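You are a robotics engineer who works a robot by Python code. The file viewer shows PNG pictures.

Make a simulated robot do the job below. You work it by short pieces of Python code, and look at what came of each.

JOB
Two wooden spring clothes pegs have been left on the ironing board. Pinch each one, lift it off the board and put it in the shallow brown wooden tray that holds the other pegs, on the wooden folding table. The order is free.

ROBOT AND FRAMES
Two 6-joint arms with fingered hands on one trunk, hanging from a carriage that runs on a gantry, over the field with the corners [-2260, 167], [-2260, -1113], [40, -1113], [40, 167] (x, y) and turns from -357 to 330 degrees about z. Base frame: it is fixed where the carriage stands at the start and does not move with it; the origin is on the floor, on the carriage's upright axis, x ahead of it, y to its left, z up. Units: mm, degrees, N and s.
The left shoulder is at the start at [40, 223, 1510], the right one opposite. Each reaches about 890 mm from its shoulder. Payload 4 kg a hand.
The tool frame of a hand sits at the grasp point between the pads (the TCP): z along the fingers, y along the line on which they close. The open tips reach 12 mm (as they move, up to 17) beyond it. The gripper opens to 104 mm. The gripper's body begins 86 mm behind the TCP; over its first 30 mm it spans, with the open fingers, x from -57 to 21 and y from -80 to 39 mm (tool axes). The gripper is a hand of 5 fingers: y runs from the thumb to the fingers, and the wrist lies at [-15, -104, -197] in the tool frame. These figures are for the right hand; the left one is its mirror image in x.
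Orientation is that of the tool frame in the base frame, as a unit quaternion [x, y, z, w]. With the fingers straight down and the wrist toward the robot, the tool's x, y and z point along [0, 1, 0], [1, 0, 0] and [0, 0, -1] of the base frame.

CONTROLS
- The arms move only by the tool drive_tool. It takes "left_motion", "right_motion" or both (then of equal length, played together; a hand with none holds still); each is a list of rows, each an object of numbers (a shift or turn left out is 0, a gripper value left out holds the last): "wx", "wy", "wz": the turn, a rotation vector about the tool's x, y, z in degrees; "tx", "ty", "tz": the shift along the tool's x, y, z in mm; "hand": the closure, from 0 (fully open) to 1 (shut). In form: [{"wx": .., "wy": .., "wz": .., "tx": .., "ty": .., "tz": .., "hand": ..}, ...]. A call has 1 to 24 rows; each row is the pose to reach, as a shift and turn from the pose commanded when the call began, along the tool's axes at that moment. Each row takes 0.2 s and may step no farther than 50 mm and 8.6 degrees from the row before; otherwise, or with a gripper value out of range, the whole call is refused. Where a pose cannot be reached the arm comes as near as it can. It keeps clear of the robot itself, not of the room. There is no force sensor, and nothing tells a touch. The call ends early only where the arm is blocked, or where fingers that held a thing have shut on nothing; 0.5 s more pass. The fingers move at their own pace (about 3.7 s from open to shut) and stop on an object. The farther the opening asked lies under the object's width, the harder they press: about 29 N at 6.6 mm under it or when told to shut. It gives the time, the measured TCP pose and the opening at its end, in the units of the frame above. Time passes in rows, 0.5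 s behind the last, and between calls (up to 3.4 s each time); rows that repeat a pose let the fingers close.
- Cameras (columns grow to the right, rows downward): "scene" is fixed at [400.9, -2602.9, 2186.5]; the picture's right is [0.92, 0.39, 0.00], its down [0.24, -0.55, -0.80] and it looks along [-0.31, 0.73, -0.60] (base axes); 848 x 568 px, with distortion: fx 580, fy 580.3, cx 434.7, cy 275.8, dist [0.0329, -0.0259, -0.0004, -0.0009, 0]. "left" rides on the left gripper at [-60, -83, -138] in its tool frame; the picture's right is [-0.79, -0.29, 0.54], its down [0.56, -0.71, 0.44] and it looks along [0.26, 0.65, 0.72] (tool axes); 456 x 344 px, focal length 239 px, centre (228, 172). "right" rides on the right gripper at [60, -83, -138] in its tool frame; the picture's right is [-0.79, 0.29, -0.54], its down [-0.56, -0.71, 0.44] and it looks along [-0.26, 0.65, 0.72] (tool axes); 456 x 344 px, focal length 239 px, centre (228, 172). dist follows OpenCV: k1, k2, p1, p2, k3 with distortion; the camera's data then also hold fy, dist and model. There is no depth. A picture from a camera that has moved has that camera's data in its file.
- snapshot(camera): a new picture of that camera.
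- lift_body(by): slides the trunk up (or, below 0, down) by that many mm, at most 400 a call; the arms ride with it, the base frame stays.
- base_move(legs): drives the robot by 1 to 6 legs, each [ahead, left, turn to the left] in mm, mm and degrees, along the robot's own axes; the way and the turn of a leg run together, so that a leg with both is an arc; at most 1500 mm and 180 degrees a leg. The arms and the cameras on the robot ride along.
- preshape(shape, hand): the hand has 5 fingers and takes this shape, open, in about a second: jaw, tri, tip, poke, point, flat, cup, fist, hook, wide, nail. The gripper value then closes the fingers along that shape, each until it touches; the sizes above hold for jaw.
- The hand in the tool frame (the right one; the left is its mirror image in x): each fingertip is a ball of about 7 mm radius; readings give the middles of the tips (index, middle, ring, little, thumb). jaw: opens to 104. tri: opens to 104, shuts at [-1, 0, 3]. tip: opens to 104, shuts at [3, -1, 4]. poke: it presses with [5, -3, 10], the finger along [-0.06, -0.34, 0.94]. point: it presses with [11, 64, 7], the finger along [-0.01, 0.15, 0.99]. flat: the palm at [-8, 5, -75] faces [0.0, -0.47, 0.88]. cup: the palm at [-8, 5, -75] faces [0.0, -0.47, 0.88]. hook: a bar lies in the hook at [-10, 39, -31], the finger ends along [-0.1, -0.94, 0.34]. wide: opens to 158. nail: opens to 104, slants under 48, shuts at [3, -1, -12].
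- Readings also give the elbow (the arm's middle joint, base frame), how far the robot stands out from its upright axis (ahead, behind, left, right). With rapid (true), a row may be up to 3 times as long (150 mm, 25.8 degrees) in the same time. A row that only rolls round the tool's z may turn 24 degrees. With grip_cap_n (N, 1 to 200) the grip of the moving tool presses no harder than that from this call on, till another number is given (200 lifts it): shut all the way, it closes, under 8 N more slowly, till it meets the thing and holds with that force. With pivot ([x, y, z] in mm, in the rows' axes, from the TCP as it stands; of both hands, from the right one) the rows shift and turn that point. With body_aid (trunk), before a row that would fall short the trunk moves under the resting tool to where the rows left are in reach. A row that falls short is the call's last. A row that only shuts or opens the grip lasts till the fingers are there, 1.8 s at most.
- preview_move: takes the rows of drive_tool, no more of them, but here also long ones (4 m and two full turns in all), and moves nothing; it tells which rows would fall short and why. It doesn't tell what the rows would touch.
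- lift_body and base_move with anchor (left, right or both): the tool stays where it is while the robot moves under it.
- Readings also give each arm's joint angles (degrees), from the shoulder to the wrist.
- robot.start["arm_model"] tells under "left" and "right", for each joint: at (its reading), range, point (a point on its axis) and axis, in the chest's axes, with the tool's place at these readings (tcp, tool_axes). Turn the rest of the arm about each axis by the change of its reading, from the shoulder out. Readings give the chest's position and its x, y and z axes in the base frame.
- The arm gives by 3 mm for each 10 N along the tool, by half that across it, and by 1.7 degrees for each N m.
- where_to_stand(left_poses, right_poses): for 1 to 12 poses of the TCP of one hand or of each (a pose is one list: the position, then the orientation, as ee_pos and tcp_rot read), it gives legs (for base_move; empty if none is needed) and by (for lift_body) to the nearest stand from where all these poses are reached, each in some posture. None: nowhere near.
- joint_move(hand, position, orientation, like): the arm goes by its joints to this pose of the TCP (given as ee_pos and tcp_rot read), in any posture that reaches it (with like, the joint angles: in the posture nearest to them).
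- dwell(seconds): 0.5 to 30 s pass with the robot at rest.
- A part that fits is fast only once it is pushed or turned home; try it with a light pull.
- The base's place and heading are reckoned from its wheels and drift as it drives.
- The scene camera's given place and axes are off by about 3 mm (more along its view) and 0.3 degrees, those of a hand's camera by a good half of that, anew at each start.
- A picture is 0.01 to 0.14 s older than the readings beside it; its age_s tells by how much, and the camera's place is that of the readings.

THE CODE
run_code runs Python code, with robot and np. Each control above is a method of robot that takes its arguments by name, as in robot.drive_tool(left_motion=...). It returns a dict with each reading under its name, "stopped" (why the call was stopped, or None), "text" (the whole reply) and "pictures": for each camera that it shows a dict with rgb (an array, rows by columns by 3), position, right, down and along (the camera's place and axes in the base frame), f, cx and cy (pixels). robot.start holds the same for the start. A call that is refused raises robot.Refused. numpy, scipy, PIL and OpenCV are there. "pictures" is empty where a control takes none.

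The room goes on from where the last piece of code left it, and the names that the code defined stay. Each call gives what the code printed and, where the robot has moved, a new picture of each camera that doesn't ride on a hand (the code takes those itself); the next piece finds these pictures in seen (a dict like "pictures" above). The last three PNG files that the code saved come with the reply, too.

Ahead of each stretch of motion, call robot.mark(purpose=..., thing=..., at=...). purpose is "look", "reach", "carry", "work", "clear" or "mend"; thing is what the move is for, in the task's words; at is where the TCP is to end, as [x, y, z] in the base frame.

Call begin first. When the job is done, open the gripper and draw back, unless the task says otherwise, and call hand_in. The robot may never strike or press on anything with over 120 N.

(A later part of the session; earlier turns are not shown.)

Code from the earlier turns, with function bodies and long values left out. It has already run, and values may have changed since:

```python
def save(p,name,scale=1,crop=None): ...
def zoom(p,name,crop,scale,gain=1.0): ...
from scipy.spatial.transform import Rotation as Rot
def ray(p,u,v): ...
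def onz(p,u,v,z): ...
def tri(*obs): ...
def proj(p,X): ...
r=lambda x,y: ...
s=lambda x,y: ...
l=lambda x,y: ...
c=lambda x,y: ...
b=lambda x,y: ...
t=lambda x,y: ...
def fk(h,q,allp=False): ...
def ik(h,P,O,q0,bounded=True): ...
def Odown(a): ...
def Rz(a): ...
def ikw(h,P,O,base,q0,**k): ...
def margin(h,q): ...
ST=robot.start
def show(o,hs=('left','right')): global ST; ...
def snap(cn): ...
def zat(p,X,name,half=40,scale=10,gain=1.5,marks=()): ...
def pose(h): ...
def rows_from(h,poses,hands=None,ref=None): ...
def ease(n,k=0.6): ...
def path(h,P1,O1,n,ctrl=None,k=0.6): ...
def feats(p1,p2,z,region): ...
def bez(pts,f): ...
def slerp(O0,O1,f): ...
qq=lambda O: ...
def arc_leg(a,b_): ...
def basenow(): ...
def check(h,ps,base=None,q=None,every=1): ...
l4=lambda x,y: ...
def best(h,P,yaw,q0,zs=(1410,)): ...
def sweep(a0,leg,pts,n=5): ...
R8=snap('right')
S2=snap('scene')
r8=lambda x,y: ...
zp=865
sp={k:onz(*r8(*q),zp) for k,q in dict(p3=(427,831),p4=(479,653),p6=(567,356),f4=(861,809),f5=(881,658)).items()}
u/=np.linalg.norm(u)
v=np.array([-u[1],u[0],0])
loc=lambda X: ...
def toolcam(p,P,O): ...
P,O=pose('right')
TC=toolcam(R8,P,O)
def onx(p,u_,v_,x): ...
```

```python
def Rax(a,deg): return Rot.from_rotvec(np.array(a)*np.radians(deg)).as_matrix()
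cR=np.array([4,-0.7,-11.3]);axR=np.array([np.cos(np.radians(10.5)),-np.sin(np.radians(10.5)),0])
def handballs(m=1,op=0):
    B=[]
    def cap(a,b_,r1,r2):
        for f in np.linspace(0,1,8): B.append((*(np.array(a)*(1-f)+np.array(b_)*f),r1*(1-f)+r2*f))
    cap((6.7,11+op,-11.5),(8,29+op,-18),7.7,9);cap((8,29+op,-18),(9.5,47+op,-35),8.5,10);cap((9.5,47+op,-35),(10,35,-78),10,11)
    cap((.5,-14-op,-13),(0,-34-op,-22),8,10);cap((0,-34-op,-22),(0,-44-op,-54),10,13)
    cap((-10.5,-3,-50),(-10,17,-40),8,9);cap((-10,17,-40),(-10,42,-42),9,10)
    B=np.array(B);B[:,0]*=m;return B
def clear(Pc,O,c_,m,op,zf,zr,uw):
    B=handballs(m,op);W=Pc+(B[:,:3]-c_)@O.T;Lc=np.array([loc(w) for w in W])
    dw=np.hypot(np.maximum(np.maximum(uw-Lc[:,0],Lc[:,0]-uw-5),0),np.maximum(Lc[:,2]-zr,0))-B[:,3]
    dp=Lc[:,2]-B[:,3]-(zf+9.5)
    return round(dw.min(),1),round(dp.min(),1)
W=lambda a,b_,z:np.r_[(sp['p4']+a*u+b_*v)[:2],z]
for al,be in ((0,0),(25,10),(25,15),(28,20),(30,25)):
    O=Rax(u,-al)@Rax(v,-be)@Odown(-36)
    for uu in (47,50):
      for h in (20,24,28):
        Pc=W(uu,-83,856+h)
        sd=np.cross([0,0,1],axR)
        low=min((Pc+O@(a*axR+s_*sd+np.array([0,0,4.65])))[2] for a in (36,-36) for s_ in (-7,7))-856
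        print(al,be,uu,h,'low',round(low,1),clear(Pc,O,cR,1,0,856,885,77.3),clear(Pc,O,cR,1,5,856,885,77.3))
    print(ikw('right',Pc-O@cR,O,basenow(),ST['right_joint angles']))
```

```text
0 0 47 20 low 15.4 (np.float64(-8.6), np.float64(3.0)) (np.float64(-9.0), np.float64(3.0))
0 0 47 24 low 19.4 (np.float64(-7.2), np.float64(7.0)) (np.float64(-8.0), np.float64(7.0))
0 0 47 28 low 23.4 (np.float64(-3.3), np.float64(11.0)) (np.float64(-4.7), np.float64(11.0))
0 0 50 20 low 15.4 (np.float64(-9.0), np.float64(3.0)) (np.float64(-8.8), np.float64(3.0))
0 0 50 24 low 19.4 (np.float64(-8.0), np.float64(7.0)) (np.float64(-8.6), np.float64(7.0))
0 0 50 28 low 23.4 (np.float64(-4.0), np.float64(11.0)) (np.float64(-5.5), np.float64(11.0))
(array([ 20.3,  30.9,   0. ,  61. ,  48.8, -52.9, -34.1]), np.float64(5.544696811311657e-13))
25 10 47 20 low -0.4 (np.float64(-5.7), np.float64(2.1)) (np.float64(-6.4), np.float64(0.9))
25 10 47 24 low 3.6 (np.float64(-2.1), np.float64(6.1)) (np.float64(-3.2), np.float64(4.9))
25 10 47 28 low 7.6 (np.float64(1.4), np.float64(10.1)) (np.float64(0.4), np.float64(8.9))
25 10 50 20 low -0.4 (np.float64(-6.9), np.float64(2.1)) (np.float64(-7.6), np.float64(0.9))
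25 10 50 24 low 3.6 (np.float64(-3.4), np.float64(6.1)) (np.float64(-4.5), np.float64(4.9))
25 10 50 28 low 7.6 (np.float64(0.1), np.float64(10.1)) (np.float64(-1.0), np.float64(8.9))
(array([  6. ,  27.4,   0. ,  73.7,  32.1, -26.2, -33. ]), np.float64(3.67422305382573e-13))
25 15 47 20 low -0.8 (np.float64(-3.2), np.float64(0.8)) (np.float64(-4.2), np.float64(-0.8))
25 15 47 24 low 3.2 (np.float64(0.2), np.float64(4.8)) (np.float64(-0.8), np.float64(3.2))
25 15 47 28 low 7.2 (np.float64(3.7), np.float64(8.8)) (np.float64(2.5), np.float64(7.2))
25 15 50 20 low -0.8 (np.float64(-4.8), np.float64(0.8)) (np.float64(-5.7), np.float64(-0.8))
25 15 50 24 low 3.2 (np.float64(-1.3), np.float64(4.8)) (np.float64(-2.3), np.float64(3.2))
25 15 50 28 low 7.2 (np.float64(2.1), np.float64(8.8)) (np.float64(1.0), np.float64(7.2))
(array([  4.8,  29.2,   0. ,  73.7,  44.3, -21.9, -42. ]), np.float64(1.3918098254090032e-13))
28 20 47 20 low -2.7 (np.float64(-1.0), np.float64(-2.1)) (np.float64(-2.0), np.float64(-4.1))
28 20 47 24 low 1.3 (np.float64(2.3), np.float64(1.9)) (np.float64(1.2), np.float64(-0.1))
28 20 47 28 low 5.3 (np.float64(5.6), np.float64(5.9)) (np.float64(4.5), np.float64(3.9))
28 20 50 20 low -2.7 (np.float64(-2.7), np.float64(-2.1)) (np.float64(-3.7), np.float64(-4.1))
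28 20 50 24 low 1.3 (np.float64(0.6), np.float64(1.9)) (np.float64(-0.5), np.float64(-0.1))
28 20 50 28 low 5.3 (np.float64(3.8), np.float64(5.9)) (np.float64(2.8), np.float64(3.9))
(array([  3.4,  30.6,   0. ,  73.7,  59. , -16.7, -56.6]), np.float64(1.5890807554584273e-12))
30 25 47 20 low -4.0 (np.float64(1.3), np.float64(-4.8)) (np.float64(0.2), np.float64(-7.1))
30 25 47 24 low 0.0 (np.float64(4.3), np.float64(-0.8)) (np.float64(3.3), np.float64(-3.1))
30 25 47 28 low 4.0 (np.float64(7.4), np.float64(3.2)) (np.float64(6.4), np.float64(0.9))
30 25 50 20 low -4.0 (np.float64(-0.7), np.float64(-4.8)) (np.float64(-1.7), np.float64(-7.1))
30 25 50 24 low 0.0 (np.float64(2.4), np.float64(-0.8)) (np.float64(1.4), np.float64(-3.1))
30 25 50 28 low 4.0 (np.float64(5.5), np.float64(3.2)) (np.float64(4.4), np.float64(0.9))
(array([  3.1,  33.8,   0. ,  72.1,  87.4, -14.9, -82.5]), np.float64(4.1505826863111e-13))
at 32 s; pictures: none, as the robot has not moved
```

```python
ORp=Rax(u,-30)@Rax(v,-18)@Odown(-36)
PRh=W(48,-82,856+60)-ORp@cR
ps=path('right',PRh,ORp,8,ctrl=[PRh+[10,20,40]])
q=check('right',ps,every=2);check('right',[(PRh-[0,0,34],ORp)],q=q)
rw=rows_from('right',ps)
pv=robot.preview_move(right_motion=rw+rows_from('right',[(PRh-[0,0,34],ORp)]))['text'];print(pv)
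if pv.startswith('every row'):
    robot.mark(purpose='carry',thing='first wooden clothes peg, into the tray',at=[round(float(x)) for x in PRh-[0,0,34]])
    o=robot.drive_tool(right_motion=rw);show(o)
    R9=snap('right');save(R9,'r.png',2);zoom(R9,'a.png',(100,130,300,300),6,1.4)
    S3=snap('scene');zoom(S3,'b.png',(85,290,205,405),8,1.1)
```

```text
[ -850.4 -1727.6   982.5] [ -1.9  37.4   0.  108.5  42.6 -64.2  -9.8] 0.0
[ -863.5 -1780.1   961.4] [ -0.7  36.8   0.   99.5  40.4 -51.7 -17.6] 0.0
[ -875.8 -1825.1   935.8] [  0.2  34.4   0.   89.6  38.4 -36.  -26.7] 0.0
[ -883.1 -1846.7   914.7] [  0.6  31.7   0.   82.3  38.6 -22.5 -35. ] 0.0
[ -884.8 -1850.3   908.7] [  0.6  30.9   0.   80.4  39.4 -18.6 -38. ] 0.0
[ -884.8 -1850.3   874.7] [  3.   28.9   0.   73.9  48.9 -15.9 -50.1] 0.0
every row is in reach
right fingertips at the last pose, as now bent (base frame): [[-872.0, -1842.0, 886.0], [-897.0, -1824.0, 926.0], [-909.0, -1831.0, 939.0], [-920.0, -1839.0, 948.0], [-897.0, -1837.0, 881.0]]
stopped None base [-867.8, -1099.4, -48.2] chest [-867.7, -1099.9, 1410.0]
left [-282.3, -1331.7, 948.6] [0.408, 0.913, -0.002, 0.001] open 10.3 q [28.9, 0.4, 0.0, 77.9, 142.4, 103.1, -100.3] 
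  tips [[-7.1, 9.4, -11.9], [10.4, -3.9, -56.8], [27.5, -5.8, -64.5], [43.8, -7.5, -69.4], [0.6, -15.2, -12.2]]
right [-884.7, -1850.3, 909.9] [0.832, 0.469, -0.104, 0.279] open 10.0 q [0.3, 30.9, 0.0, 80.8, 38.6, -18.4, -37.1] 
  tips [[6.7, 10.9, -11.5], [-10.5, -3.3, -56.4], [-26.9, -4.7, -65.3], [-43.7, -8.1, -69.4], [0.4, -14.0, -13.7]]
at 34 s; pictures: scene, r.png, a.png, b.png
```

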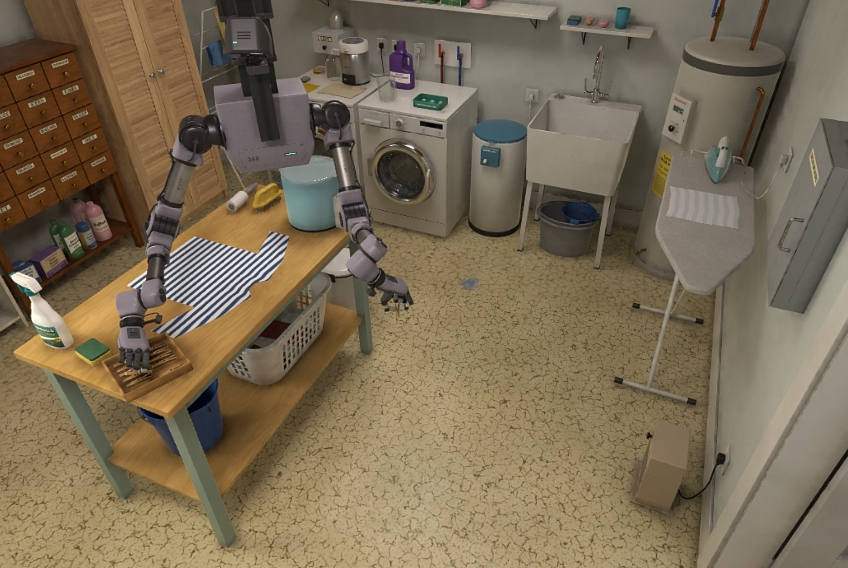

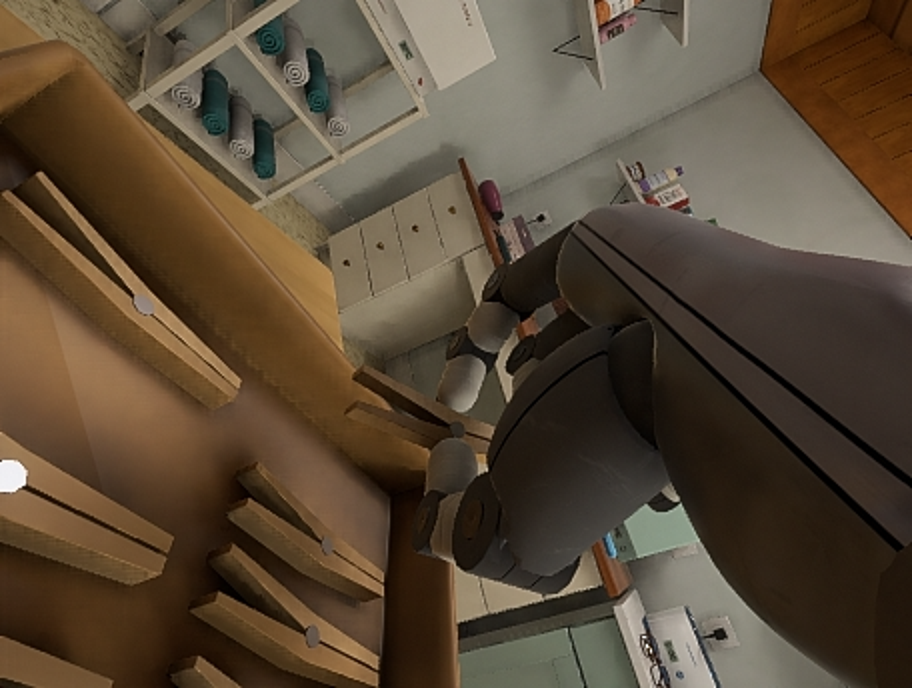

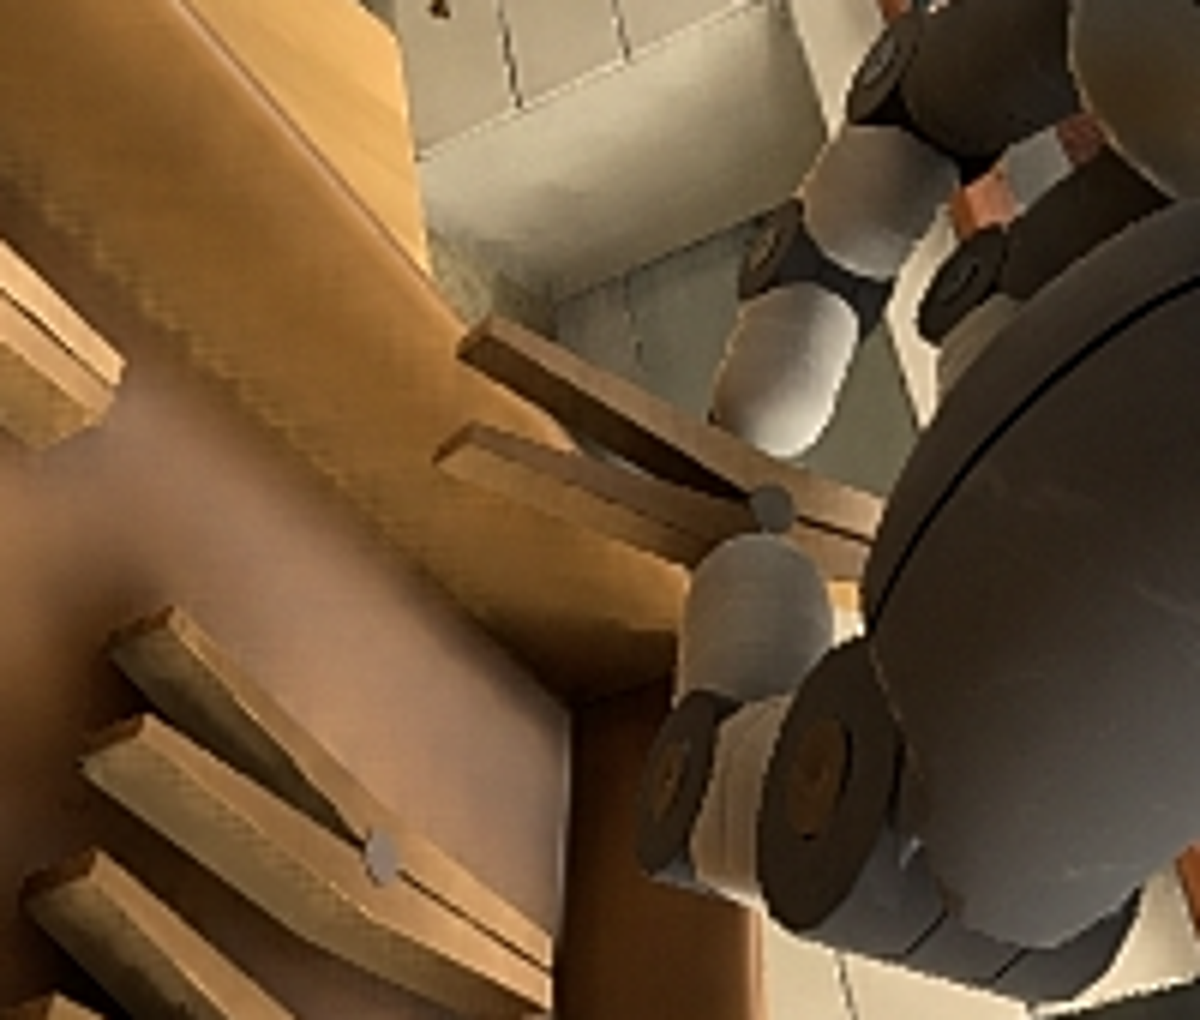

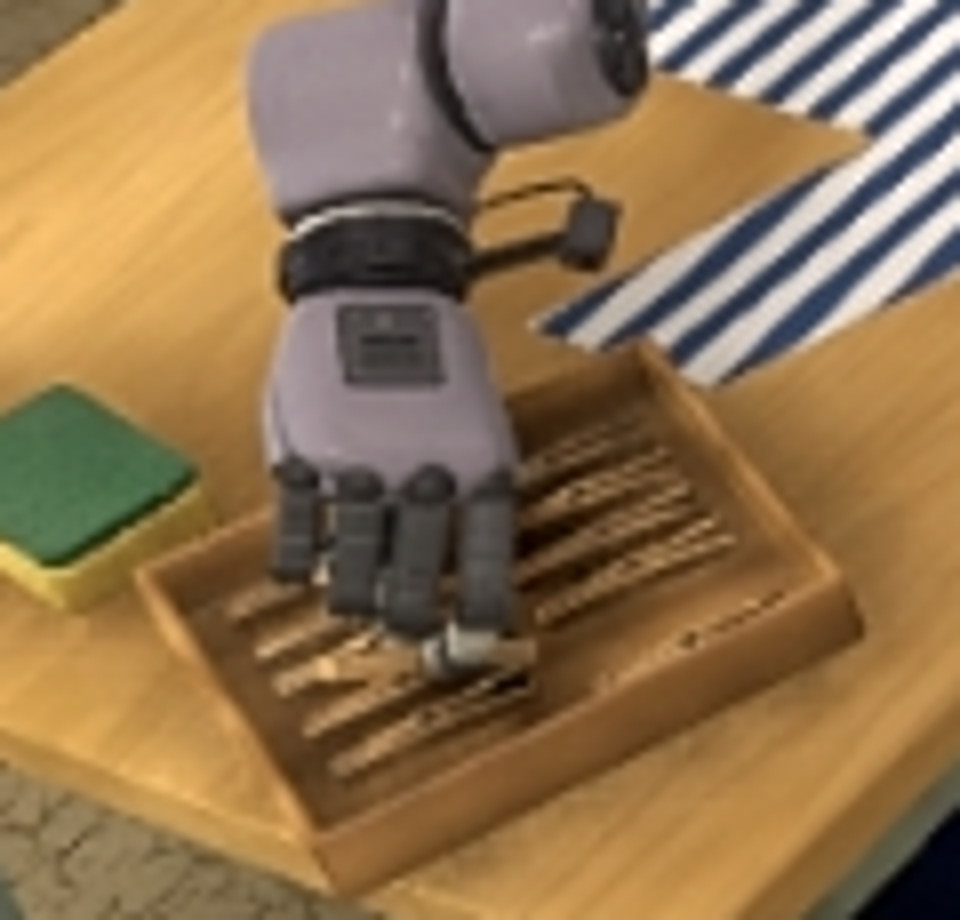

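```python
r9=lambda x,y:(R9,x/2,y/2);r9z=lambda x,y:(R9,100+x/6,130+y/6)
print('cam',loc(R9['position']))
for nm,a,b_ in (('p6',r8(567,356),r9(143,304)),('p4',r8(479,653),r9(10,476)),('f5',r8(881,658),r9z(381,857)),('f4',r8(861,809),r9(312,636)),('p6t1',r8(432,233),r9(40,173)),('p6t2',r8(408,291),r9(8,191)),('f4t1',r8(720,686),r9z(92,850)),('rim corner in',r8(432,115),r9(76,62)),('p4jaw',r8(645,712),r9(169,555))):
    X,e=tri(a,b_);print(nm,loc(X),e)
for z in (855,857): print('floor corner',loc(onz(*r9z(570,708),z)),loc(onz(*r9z(200,365),z)))
for z in (882,885,888): print('rim',loc(onz(*r9z(180,0),z)),loc(onz(*r9z(460,335),z)),loc(onz(*r9z(690,570),z)))
print('peg in tool',[onz(TC,*q,z) for z in (-14.5,-16) for q in [(100+770/6,130+508/6),(100+492/6,130+318/6),(100+472/6,130+422/6)]])
```

```text
cam [-56.7  30.8 966.7]
p6 [ 55.5  -0.7 863.3] [0.2 0.2]
p4 [  0.4  -1.  863.1] [0.1 0.1]
f5 [ 27.  -89.5 864. ] [0.5 0.5]
f4 [ -0.1 -89.7 863.6] [0.5 0.5]
p6t1 [ 65.7  35.3 863.3] [0.2 0.2]
p6t2 [ 53.   35.6 864.1] [0.1 0.1]
f4t1 [ 10.4 -51.6 864.2] [0.3 0.3]
rim corner in [ 78.2  49.7 883.5] [0.3 0.3]
p4jaw [  1.9 -37.9 861.9] [0.3 0.3]
floor corner [  77.2 -140.4  855. ] [ 76.5 -52.3 855. ]
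floor corner [  74.8 -137.3  857. ] [ 74.1 -50.9 857. ]
rim [ 84.9 -13.9 882. ] [ 82.6 -68.1 882. ] [  87.8 -131.2  882. ]
rim [ 79.9 -12.4 885. ] [ 77.6 -64.6 885. ] [  82.6 -125.4  885. ]
rim [ 74.8 -10.8 888. ] [ 72.7 -61.1 888. ] [  77.5 -119.7  888. ]
peg in tool [array([  4.2,  -1.5, -14.5]), array([ 40.6,  -0.7, -14.5]), array([ 37.3, -12.1, -14.5]), array([  4.9,  -2.5, -16. ]), array([ 40.9,  -1.7, -16. ]), array([ 37.6, -13. , -16. ])]
at 34 s; pictures: none, as the robot has not moved
```

```python
cR=np.array([4.4,-1.6,-10.5])
PRp=W(48.5,-83.5,854.2+25)-ORp@cR;print(PRp,clear(W(48.5,-83.5,879.2),ORp,cR,1,0,854.2,883.5,78),clear(W(48.5,-83.5,879.2),ORp,cR,1,5,854.2,883.5,78))
P0,O0=pose('right');ref=((P0+PRh)/2,slerp(O0,ORp,.5))
ps=[(ref[0]+(PRp-ref[0])*f,ORp) for f in ease(6,1.0)]
ps.append(ps[-1])
robot.mark(purpose='carry',thing='first wooden clothes peg, into the tray',at=[round(float(x)) for x in PRp])
o=robot.drive_tool(right_motion=rows_from('right',ps,[None]*6+[0.79],ref=ref));show(o)
R10=snap('right');save(R10,'r.png',2)
S4=snap('scene');zoom(S4,'b.png',(85,290,205,405),8,1.1)
```

```text
[ -884.5 -1852.1   873. ] (np.float64(2.1), np.float64(5.0)) (np.float64(1.1), np.float64(3.2))
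stopped None base [-867.8, -1099.5, -48.2] chest [-867.9, -1100.0, 1410.0]
left [-282.5, -1331.9, 948.5] [0.408, 0.913, -0.002, 0.001] open 10.3 q [28.9, 0.4, 0.0, 77.9, 142.4, 103.1, -100.3] 
  tips [[-7.1, 9.4, -11.9], [10.4, -3.9, -56.8], [27.5, -5.8, -64.5], [43.8, -7.5, -69.4], [-0.1, -13.8, -13.3]]
right [-884.4, -1851.2, 873.5] [0.832, 0.469, -0.104, 0.279] open 22.0 q [3.2, 28.8, 0.0, 73.6, 49.0, -15.7, -50.3] 
  tips [[7.2, 17.7, -11.6], [-10.5, -3.3, -56.4], [-26.9, -4.7, -65.3], [-43.7, -8.1, -69.4], [0.1, -19.1, -13.8]]
at 37 s; pictures: scene, r.png, b.png
```

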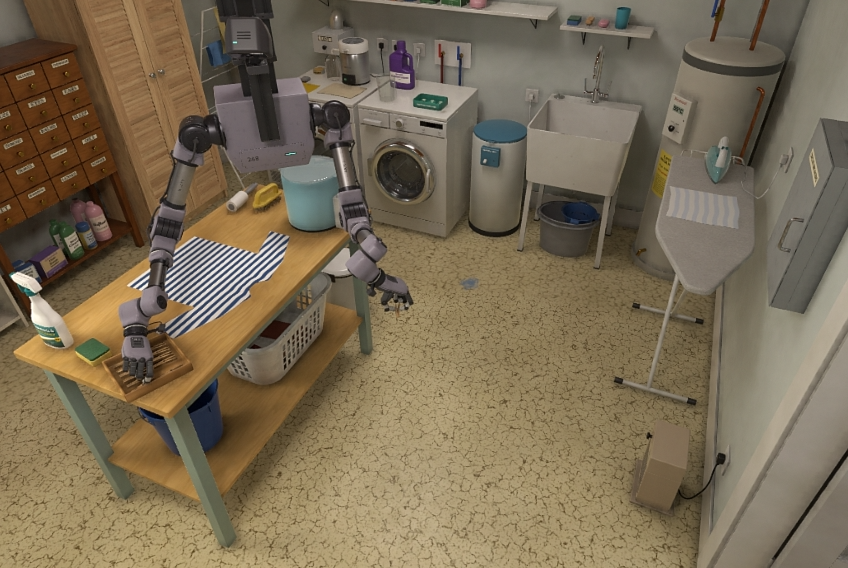

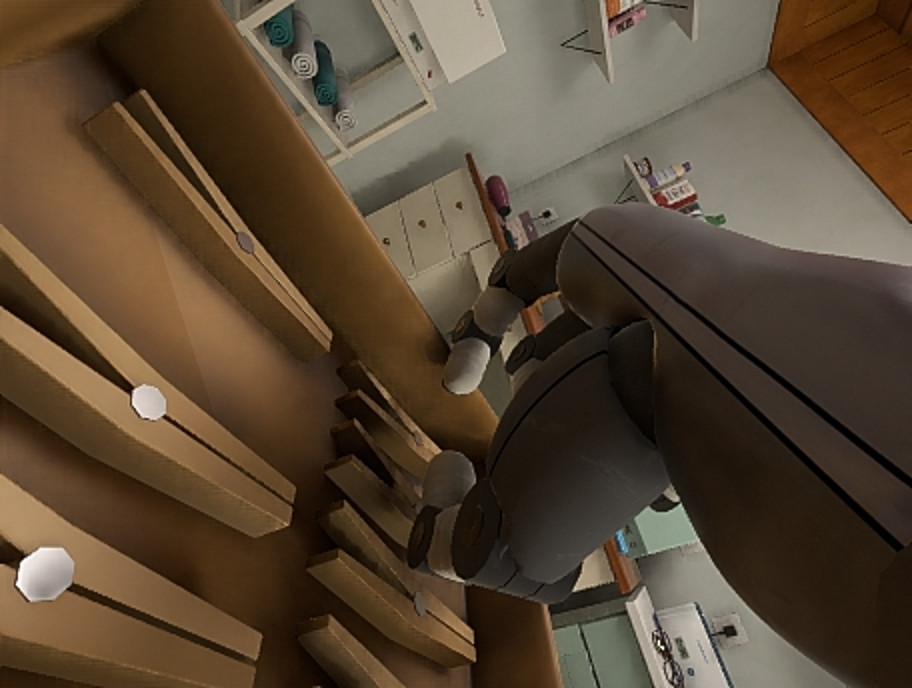

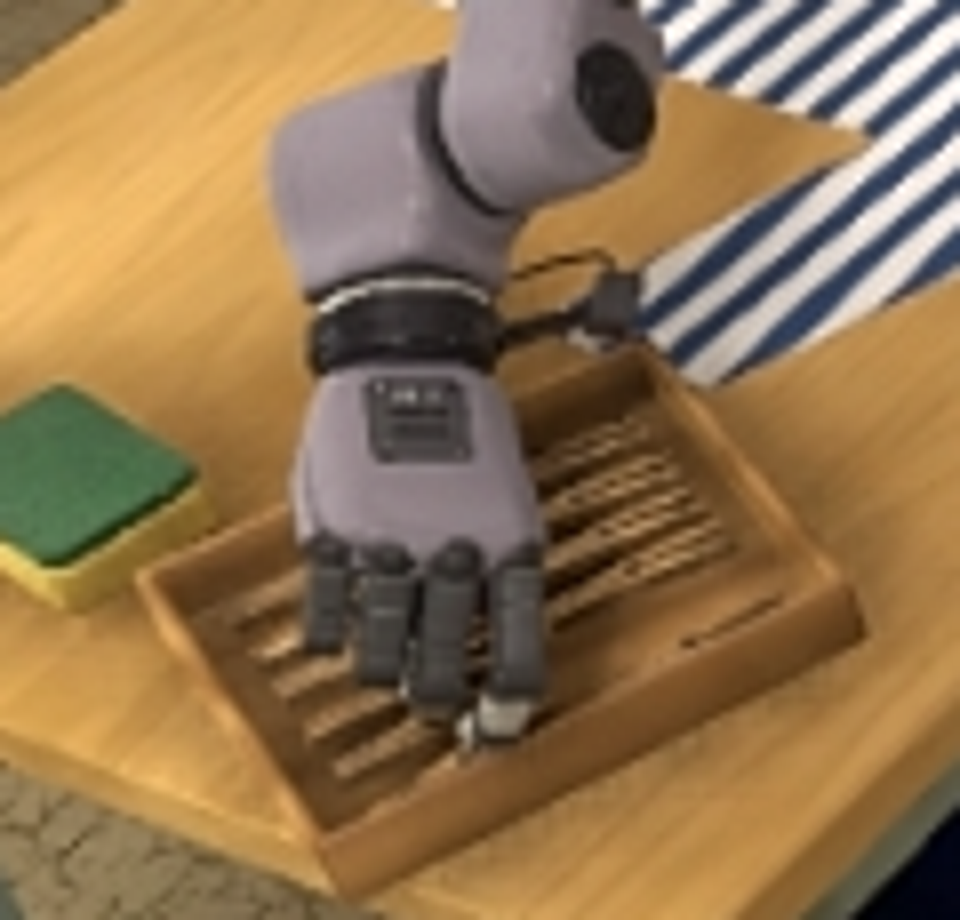

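```python
P0,O0=pose('right');PRb=np.array([-847,-1625,1000.]);ORb=Odown(-35)
fs=ease(12)
ps=[(bez([P0,P0+[0,0,90],PRb],f),slerp(O0,ORb,f**1.5)) for f in fs]
check('right',ps,every=3)
rw=rows_from('right',ps,[None]*3+[0.0]*9)
pv=robot.preview_move(right_motion=rw)['text'];print(pv)
if pv.startswith('every row'):
    robot.mark(purpose='clear',thing='first wooden clothes peg, now in the tray',at=PRb.tolist())
    o=robot.drive_tool(right_motion=rw);show(o)
    R11=snap('right');save(R11,'r.png',2)
    L8=snap('left');zoom(L8,'a.png',(167,151,297,271),8,1.5)
cL=np.array([-4,-1.5,-10.5])
for al,be in ((0,0),(10,3),(15,3)):
    O=Rax(u,-al)@Rax(v,-be)@Odown(-12)
    for h in (13,15,17):
        print(al,be,h,clear(W(26,0,854.2+h),O,cL,-1,0,854.2,883.5,78),clear(W(26,0,854.2+h),O,cL,-1,5,854.2,883.5,78))
    res=[]
    for x in range(-1150,-750,50):
        for th in range(-120,-85,5):
            base=(x,-1104,th,1410);ms=[];qs=[]
            for h in (14,90):
                q,e=ikw('left',W(26,0,854.2+h)-O@cL,O,base,ST['left_joint angles']);ms.append(margin('left',q) if e<.5 else -e);qs.append(q)
            res.append((min(ms),base,qs))
    res.sort(key=lambda x:-x[0])
    for m,bs,qs in res[:6]: print(round(m,1),bs,*qs)
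```

```text
[ -884.3 -1850.7   881.5] [  2.6  29.2   0.   75.2  46.3 -16.7 -46.9] 0.0
[ -881.3 -1832.3   921. ] [ -1.3  31.8   0.   86.3  33.7 -26.  -27.6] 0.0
[ -870.6 -1767.7   963.1] [ -7.6  35.3   0.  104.3  28.4 -43.9  -9.1] 0.0
[ -854.8 -1672.5   991.2] [-12.5  34.5   0.  121.4  28.2 -63.2   3.3] 0.0
[ -847. -1625.  1000.] [-13.6  30.8   0.  128.1  27.8 -72.4   6.3] 0.0
every row is in reach
right fingertips at the last pose, as now bent (base frame): [[-827.0, -1629.0, 1012.0], [-855.0, -1632.0, 1057.0], [-866.0, -1645.0, 1065.0], [-878.0, -1656.0, 1069.0], [-862.0, -1615.0, 1013.0]]
stopped None base [-867.8, -1099.5, -48.2] chest [-867.8, -1100.0, 1410.0]
left [-282.5, -1331.9, 948.5] [0.408, 0.913, -0.002, 0.001] open 10.3 q [28.9, 0.4, 0.0, 77.9, 142.4, 103.1, -100.3] 
  tips [[-7.1, 9.4, -11.9], [10.4, -3.9, -56.8], [27.5, -5.8, -64.5], [43.8, -7.5, -69.4], [-0.1, -13.8, -13.3]]
right [-847.4, -1625.9, 1000.9] [0.886, 0.463, -0.002, 0.0] open 99.7 q [-13.7, 31.1, 0.0, 128.0, 27.9, -72.2, 6.2] 
  tips [[10.8, 58.8, 3.6], [-10.0, -3.9, -47.3], [-25.8, -7.7, -56.3], [-40.9, -10.7, -62.6], [0.0, -60.3, 2.6]]
0 0 13 (np.float64(-1.5), np.float64(-3.2)) (np.float64(-4.6), np.float64(-3.2))
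0 0 15 (np.float64(0.0), np.float64(-1.2)) (np.float64(-3.1), np.float64(-1.2))
0 0 17 (np.float64(1.7), np.float64(0.8)) (np.float64(-1.4), np.float64(0.8))
19.8 (-1050, -1104, -100, 1410) [ 43.3   1.3   0.   35.9 143.3  79.5 -85.9] [ 37.5   1.6   0.   60.5 144.2  94.7 -97. ]
16.5 (-1000, -1104, -105, 1410) [ 40.8   1.6   0.   40.4 144.   84.  -83.3] [ 36.1   1.9   0.   62.9 144.1  98.5 -93.8]
15.1 (-1050, -1104, -105, 1410) [ 36.4   6.5   0.   47.8 148.1  84.7 -87.7] [ 33.3   7.5   0.   67.1 148.9  98.4 -96.4]
15.0 (-1100, -1104, -100, 1410) [ 39.6   6.2   0.   42.1 147.4  79.6 -90.4] [ 35.5   7.2   0.   63.4 149.   94.1 -99.6]
14.4 (-1150, -1104, -95, 1410) [ 46.    5.7   0.   30.4 145.8  72.1 -91.3] [  38.8    6.7    0.    57.5  149.    88.9 -102.4]
13.4 (-950, -1104, -110, 1410) [ 40.2   2.    0.   41.5 144.7  87.2 -79.8] [ 35.7   2.2   0.   63.6 144.2 101.6 -90.1]
10 3 13 (np.float64(0.3), np.float64(-2.9)) (np.float64(-3.0), np.float64(-2.9))
10 3 15 (np.float64(1.7), np.float64(-0.9)) (np.float64(-1.4), np.float64(-0.9))
10 3 17 (np.float64(3.3), np.float64(1.1)) (np.float64(0.1), np.float64(1.1))
21.1 (-1000, -1104, -105, 1410) [ 31.5   1.2   0.   55.5 142.2  81.  -79.7] [ 29.2   1.4   0.   73.2 142.9  93.2 -89.1]
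20.0 (-1050, -1104, -100, 1410) [ 33.    1.2   0.   53.  142.6  77.  -83.1] [ 30.3   1.5   0.   71.2 144.   89.5 -92.5]
19.1 (-1100, -1104, -90, 1410) [ 42.6  -3.6   0.   35.7 138.   67.2 -83.1] [ 36.2  -3.9   0.   60.8 140.9  81.5 -95.9]
18.9 (-1100, -1104, -95, 1410) [ 35.8   1.3   0.   48.1 142.9  72.2 -85.9] [ 32.4   1.6   0.   67.6 145.1  85.2 -95.6]
18.9 (-1050, -1104, -95, 1410) [ 38.5  -3.7   0.   43.2 138.1  72.8 -81.6] [ 33.9  -4.1   0.   65.  139.7  85.8 -93.1]
18.9 (-900, -1104, -110, 1410) [ 37.2  -3.6   0.   45.7 137.8  83.  -70.7] [ 33.   -4.1   0.   66.8 137.3  95.6 -82.1]
15 3 13 (np.float64(-0.3), np.float64(-3.0)) (np.float64(-3.5), np.float64(-2.9))
15 3 15 (np.float64(1.1), np.float64(-1.0)) (np.float64(-2.1), np.float64(-0.9))
15 3 17 (np.float64(2.7), np.float64(1.0)) (np.float64(-0.5), np.float64(1.1))
21.0 (-950, -1104, -110, 1410) [ 27.6   1.4   0.   61.2 142.4  81.7 -73.8] [ 25.9   1.7   0.   77.8 143.   93.5 -82.8]
19.7 (-1000, -1104, -105, 1410) [ 28.    1.5   0.   60.6 143.   78.3 -77.7] [ 26.2   1.9   0.   77.2 144.3  90.2 -86.5]
19.7 (-1100, -1104, -90, 1410) [ 37.2  -3.    0.   44.7 140.   65.7 -83.4] [ 32.9  -3.3   0.   65.6 143.1  78.8 -94.3]
19.4 (-1050, -1104, -95, 1410) [ 34.   -3.3   0.   50.4 139.4  70.7 -80.9] [ 30.7  -3.6   0.   69.6 141.4  82.9 -91.2]
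19.1 (-850, -1104, -115, 1410) [ 34.6  -3.3   0.   49.5 137.6  83.1 -64.8] [ 31.1  -3.9   0.   69.5 137.2  95.3 -75.8]
19.1 (-1000, -1104, -100, 1410) [ 32.3  -3.5   0.   53.3 138.6  74.7 -77.5] [ 29.5  -3.9   0.   71.7 139.8  86.6 -87.8]
at 40 s; pictures: scene, r.png, a.png
```

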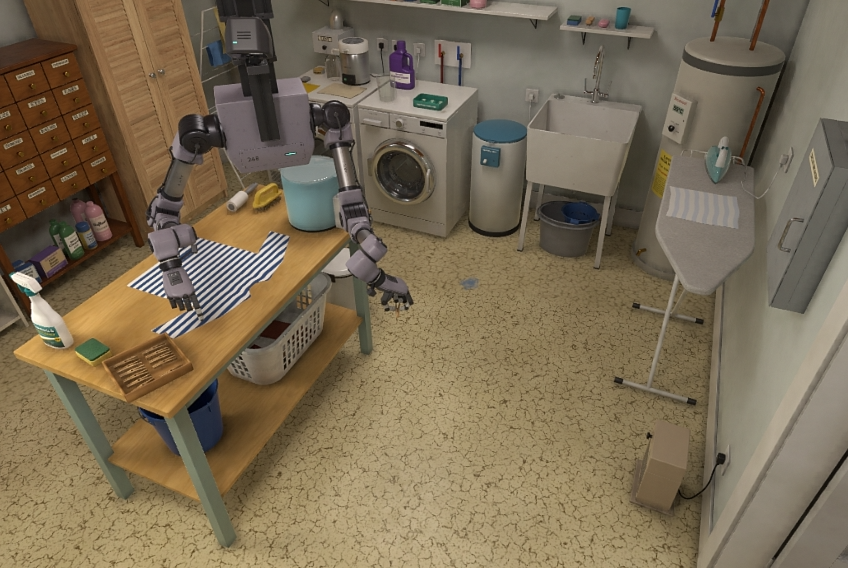

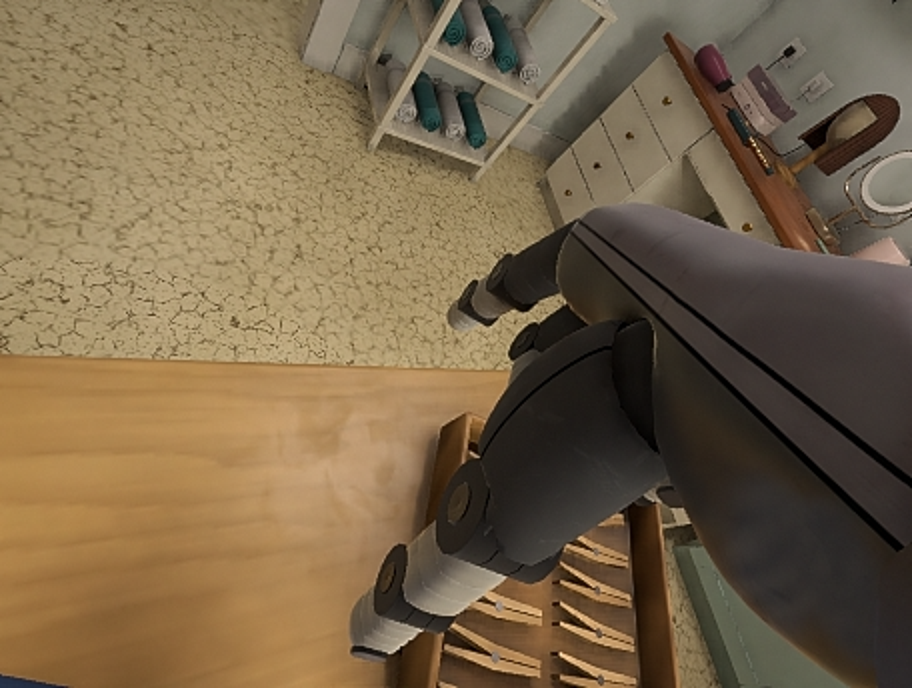

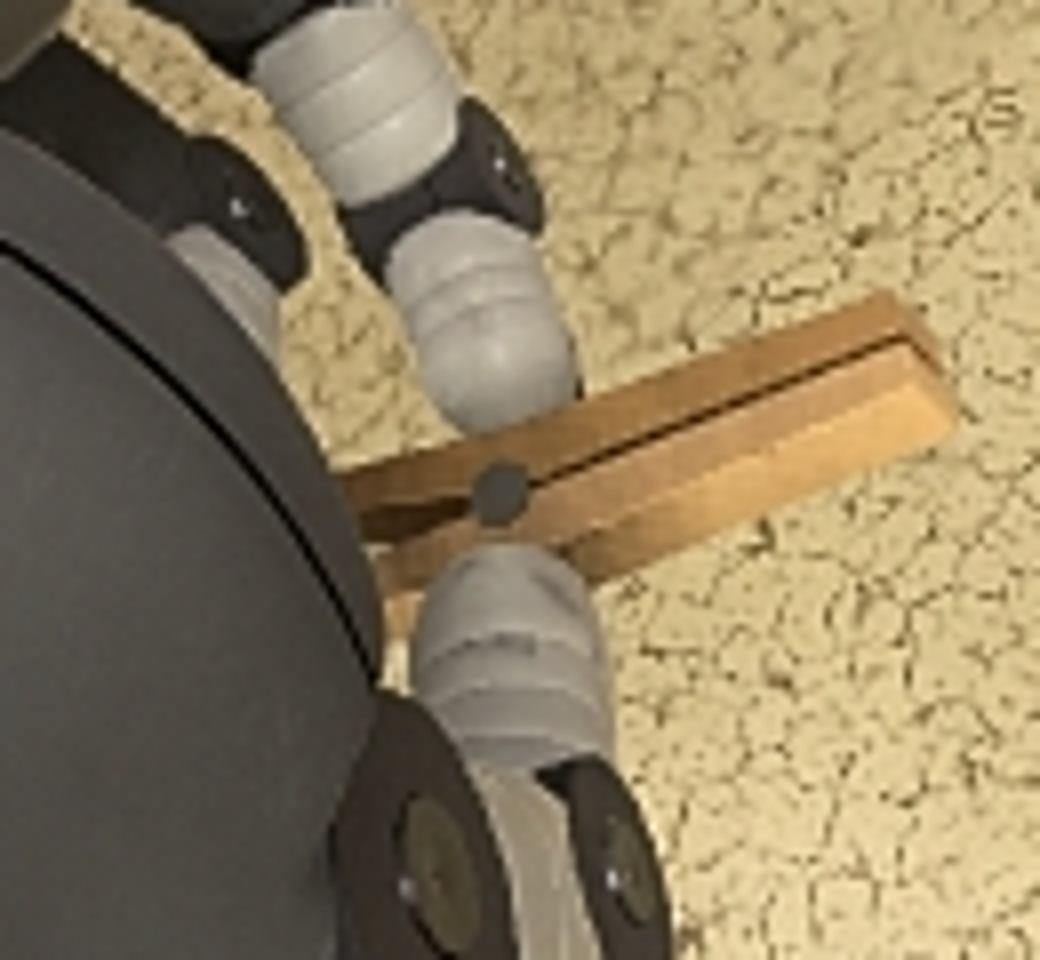

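```python
a0=ST['robot x, y, heading'];leg=arc_leg(a0,[-960,-1098,-107]);print(leg,ST['right_elbow'],ST['left_elbow'])
sweep(a0,leg,[ST[k] for k in ('right_ee_pos','right_elbow','left_ee_pos')])
robot.mark(purpose='carry',thing='second wooden clothes peg, into the tray',at=[-868,-1756,862])
o=robot.base_move(legs=[leg]);show(o)
L9=snap('left');save(L9,'l.png',2);zoom(L9,'a.png',(190,170,400,344),6,1.6)
```

```text
[-22.2, -93.8, -58.8] [-1166.6, -1368.8, 1117.1] [-545.3, -1124.2, 1123.0]
[ -867.8 -1099.5] [array([ -847.4, -1625.9]), array([-1166.6, -1368.8]), array([ -282.5, -1331.9])]
[ -885.6 -1106.9] [array([ -972.9, -1626.4]), array([-1233. , -1309.6]), array([ -359.9, -1453.7])]
[ -904.5 -1110.5] [array([-1095.8, -1601.3]), array([-1285.9, -1238.2]), array([ -460.5, -1557.2])]
[ -923.7 -1110.2] [array([-1211.1, -1551.7]), array([-1323.2, -1157.5]), array([ -580.1, -1638. ])]
[ -942.5 -1106. ] [array([-1313.8, -1479.7]), array([-1343.2, -1070.8]), array([ -713.7, -1692.7])]
[ -960. -1098.] [array([-1399.7, -1388.2]), array([-1345.1,  -981.9]), array([ -855.6, -1719.1])]
stopped None base [-956.9, -1098.1, -107.0] chest [-959.8, -1097.8, 1409.5]
left [-854.6, -1718.6, 949.6] [0.803, 0.595, -0.002, 0.0] open 10.2 q [28.9, 0.4, 0.0, 77.9, 142.4, 103.1, -100.3] 
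  tips [[-6.5, 11.5, -12.4], [10.4, -3.9, -56.8], [27.5, -5.8, -64.5], [43.8, -7.5, -69.4], [-1.2, -13.9, -12.9]]
right [-1399.1, -1389.7, 999.6] [1.0, -0.031, 0.0, 0.0] open 99.7 q [-13.6, 31.1, 0.0, 127.9, 28.1, -72.2, 6.1] 
  tips [[10.8, 58.8, 3.6], [-10.0, -3.9, -47.3], [-25.8, -7.7, -56.3], [-40.9, -10.7, -62.6], [0.0, -60.3, 2.6]]
at 43 s; pictures: scene, l.png, a.png
```

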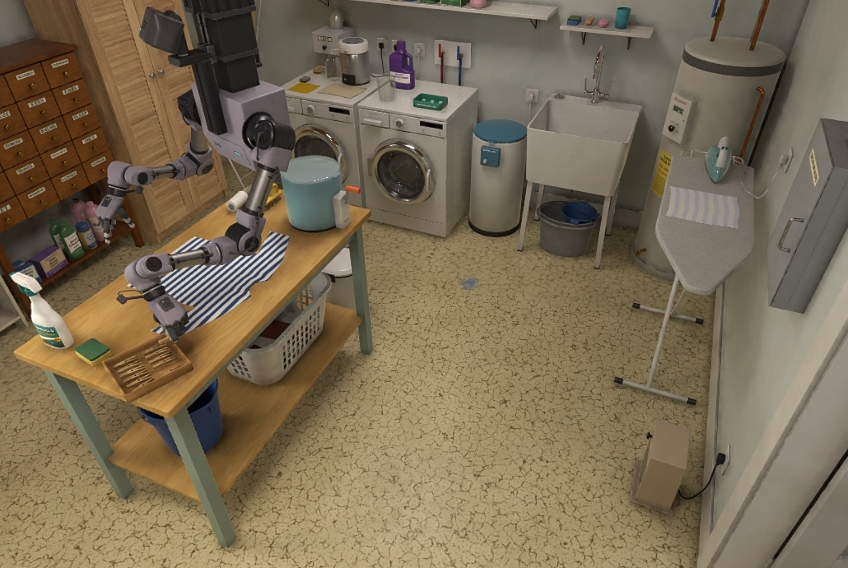

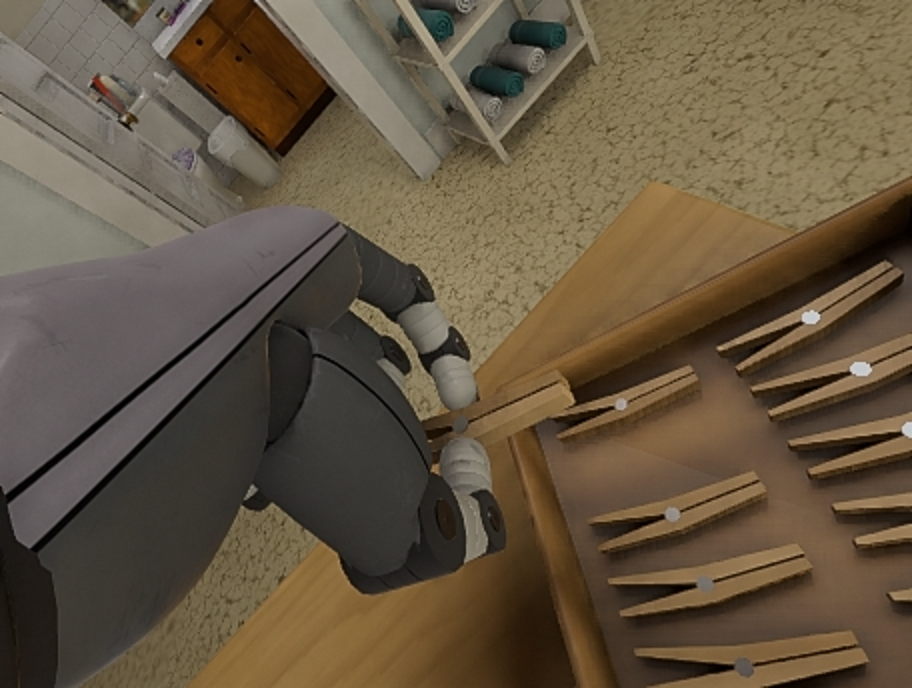

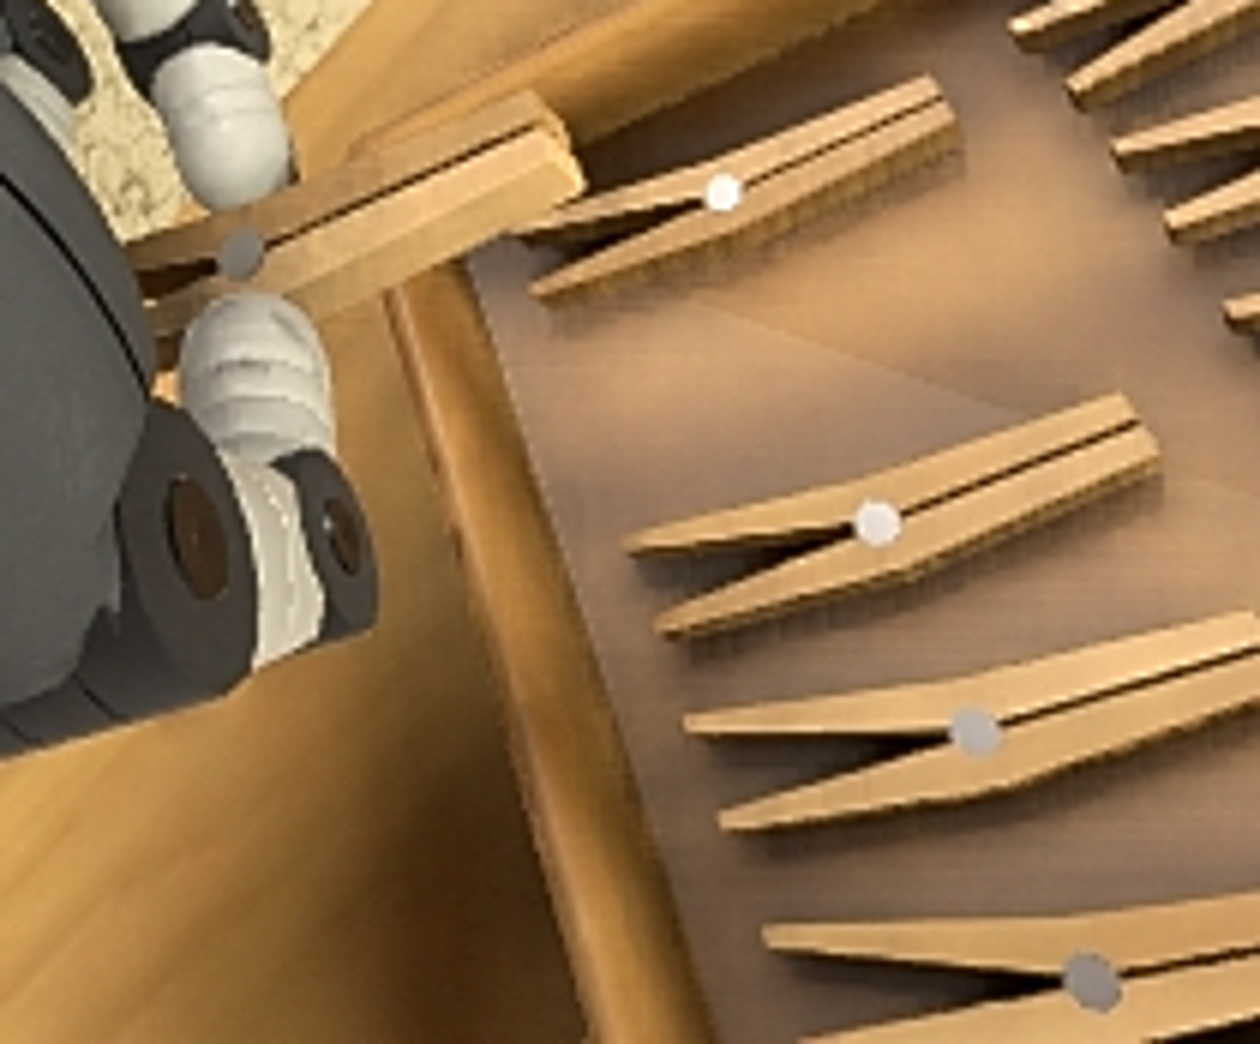

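```python
l9=lambda x,y:(L9,190+x/6-2.4,170+y/6+3.9);l9f=lambda x,y:(L9,x/2-2.4,y/2+3.9)
P,O=pose('left');TL=toolcam(L9,P,O);print(TL['position'],(proj(TL,np.array(ST['left_fingertips'])[[0,4]])-[190,170])*6)
for z in (860,863.5,867):
    print(z,{k:loc(onz(*q,z))[:2] for k,q in dict(p6=l9(722,191),p4=l9(877,523),p3=l9(974,731),p2=l9(1092,981),f5=l9f(861,369),new=l9f(811,318),j4=l9(1137,421),t4=l9(645,587)).items()})
TL['position']=np.array([-60,-83,-138.]);print((proj(TL,np.array(ST['left_fingertips'])[[0,4]])-[190,170])*6)
for z in (-14,-15.5):
    a,b_=[onz(TL,*l9(*q)[1:],z) for q in ((240,254),(540,126))];d=a-b_;print(a,b_,np.linalg.norm(d),np.degrees(np.arctan2(d[1],d[0])))
```

```text
[ -61.6  -84.1 -138. ] [[204.4 167.3]
 [229.2 380.1]]
860 {'p6': array([53.2,  0.2]), 'p4': array([-1.9, -0.1]), 'p3': array([-29.1,  -0.3]), 'p2': array([-56.4,  -0.6]), 'f5': array([ 25.2, -90.3]), 'new': array([ 53.4, -88.4]), 'j4': array([ -0.6, -36.6]), 't4': array([ 0.4, 34.9])}
863.5 {'p6': array([51.6, -0.2]), 'p4': array([-2.6, -0.6]), 'p3': array([-29.4,  -0.8]), 'p2': array([-56.3,  -1.1]), 'f5': array([ 24.1, -89.3]), 'new': array([ 51.8, -87.5]), 'j4': array([ -1.4, -36.5]), 't4': array([-0.4, 33.9])}
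867 {'p6': array([50.1, -0.7]), 'p4': array([-3.4, -1. ]), 'p3': array([-29.7,  -1.2]), 'p2': array([-56.2,  -1.5]), 'f5': array([ 22.9, -88.4]), 'new': array([ 50.2, -86.6]), 'j4': array([ -2.2, -36.4]), 't4': array([-1.2, 33. ])}
[[217.7 167.3]
 [244.  381.6]]
[ -3.6  -2.7 -14. ] [-39.   -9.1 -14. ] 35.93425122151921 10.368023971123115
[ -4.3  -3.6 -15.5] [-39.2 -10.  -15.5] 35.49956269867826 10.368023971123105
at 43 s; pictures: none, as the robot has not moved
```

```python
cL=np.array([-3.8,-2.4,-9.8])
OLp=Rax(u,-13)@Rax(v,-5)@Odown(-14)
Pc=W(23,1,853.3+17.2);PLp=Pc-OLp@cL
print(PLp,clear(Pc,OLp,cL,-1,0,853.3,882.6,75.5),clear(Pc,OLp,cL,-1,5,853.3,882.6,75.5))
P0,O0=pose('left');fs=ease(10,0.9)
ps=[(bez([P0,PLp+[0,0,70],PLp+[0,0,30],PLp],f),slerp(O0,OLp,min(1,f*1.4))) for f in fs]
check('left',ps,every=2)
ps.append(ps[-1])
rw=rows_from('left',ps,[None]*10+[0.80])
pv=robot.preview_move(left_motion=rw)['text'];print(pv)
if pv.startswith('every row'):
    robot.mark(purpose='carry',thing='second wooden clothes peg, into the tray',at=[round(float(x)) for x in PLp])
    o=robot.drive_tool(left_motion=rw);show(o,['left'])
    L10=snap('left');save(L10,'l.png',2)
    S5=snap('scene');zoom(S5,'b.png',(85,290,205,405),8,1.1)
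```

```text
[ -870.1 -1754.1   860.2] (np.float64(5.2), np.float64(1.5)) (np.float64(1.9), np.float64(1.3))
[ -856.2 -1722.2   947.5] [ 29.2   0.1   0.   77.2 142.  102.4 -99.3] 0.0
[ -862.9 -1737.5   933.8] [ 30.3  -0.6   0.   72.3 141.2  97.3 -94. ] 0.0
[ -868.2 -1749.7   908.9] [ 30.3  -1.4   0.   66.9 139.5  90.  -86.3] 0.0
[ -869.9 -1753.7   881.6] [ 29.9  -1.9   0.   61.8 137.5  83.5 -79.1] 0.0
[ -870.1 -1754.1   863.4] [ 31.1  -1.9   0.   56.5 137.2  80.5 -76.3] 0.0
[ -870.1 -1754.1   860.2] [ 31.3  -1.9   0.   55.5 137.1  80.  -75.8] 0.0
every row is in reach
left fingertips at the last pose, as now bent (base frame): [[-861.0, -1760.0, 874.0], [-870.0, -1730.0, 913.0], [-868.0, -1712.0, 917.0], [-867.0, -1695.0, 917.0], [-884.0, -1749.0, 872.0]]
stopped None base [-957.0, -1098.1, -107.0] chest [-960.0, -1097.8, 1409.5]
left [-870.6, -1754.6, 859.2] [0.779, 0.615, -0.08, 0.091] open 20.6 q [31.5, -1.7, 0.0, 55.2, 137.3, 79.7, -75.9] 
  tips [[-6.4, 16.7, -11.9], [10.4, -4.3, -50.7], [26.8, -7.3, -59.9], [42.8, -8.9, -65.5], [0.3, -19.0, -12.7]]
at 46 s; pictures: scene, l.png, b.png
```

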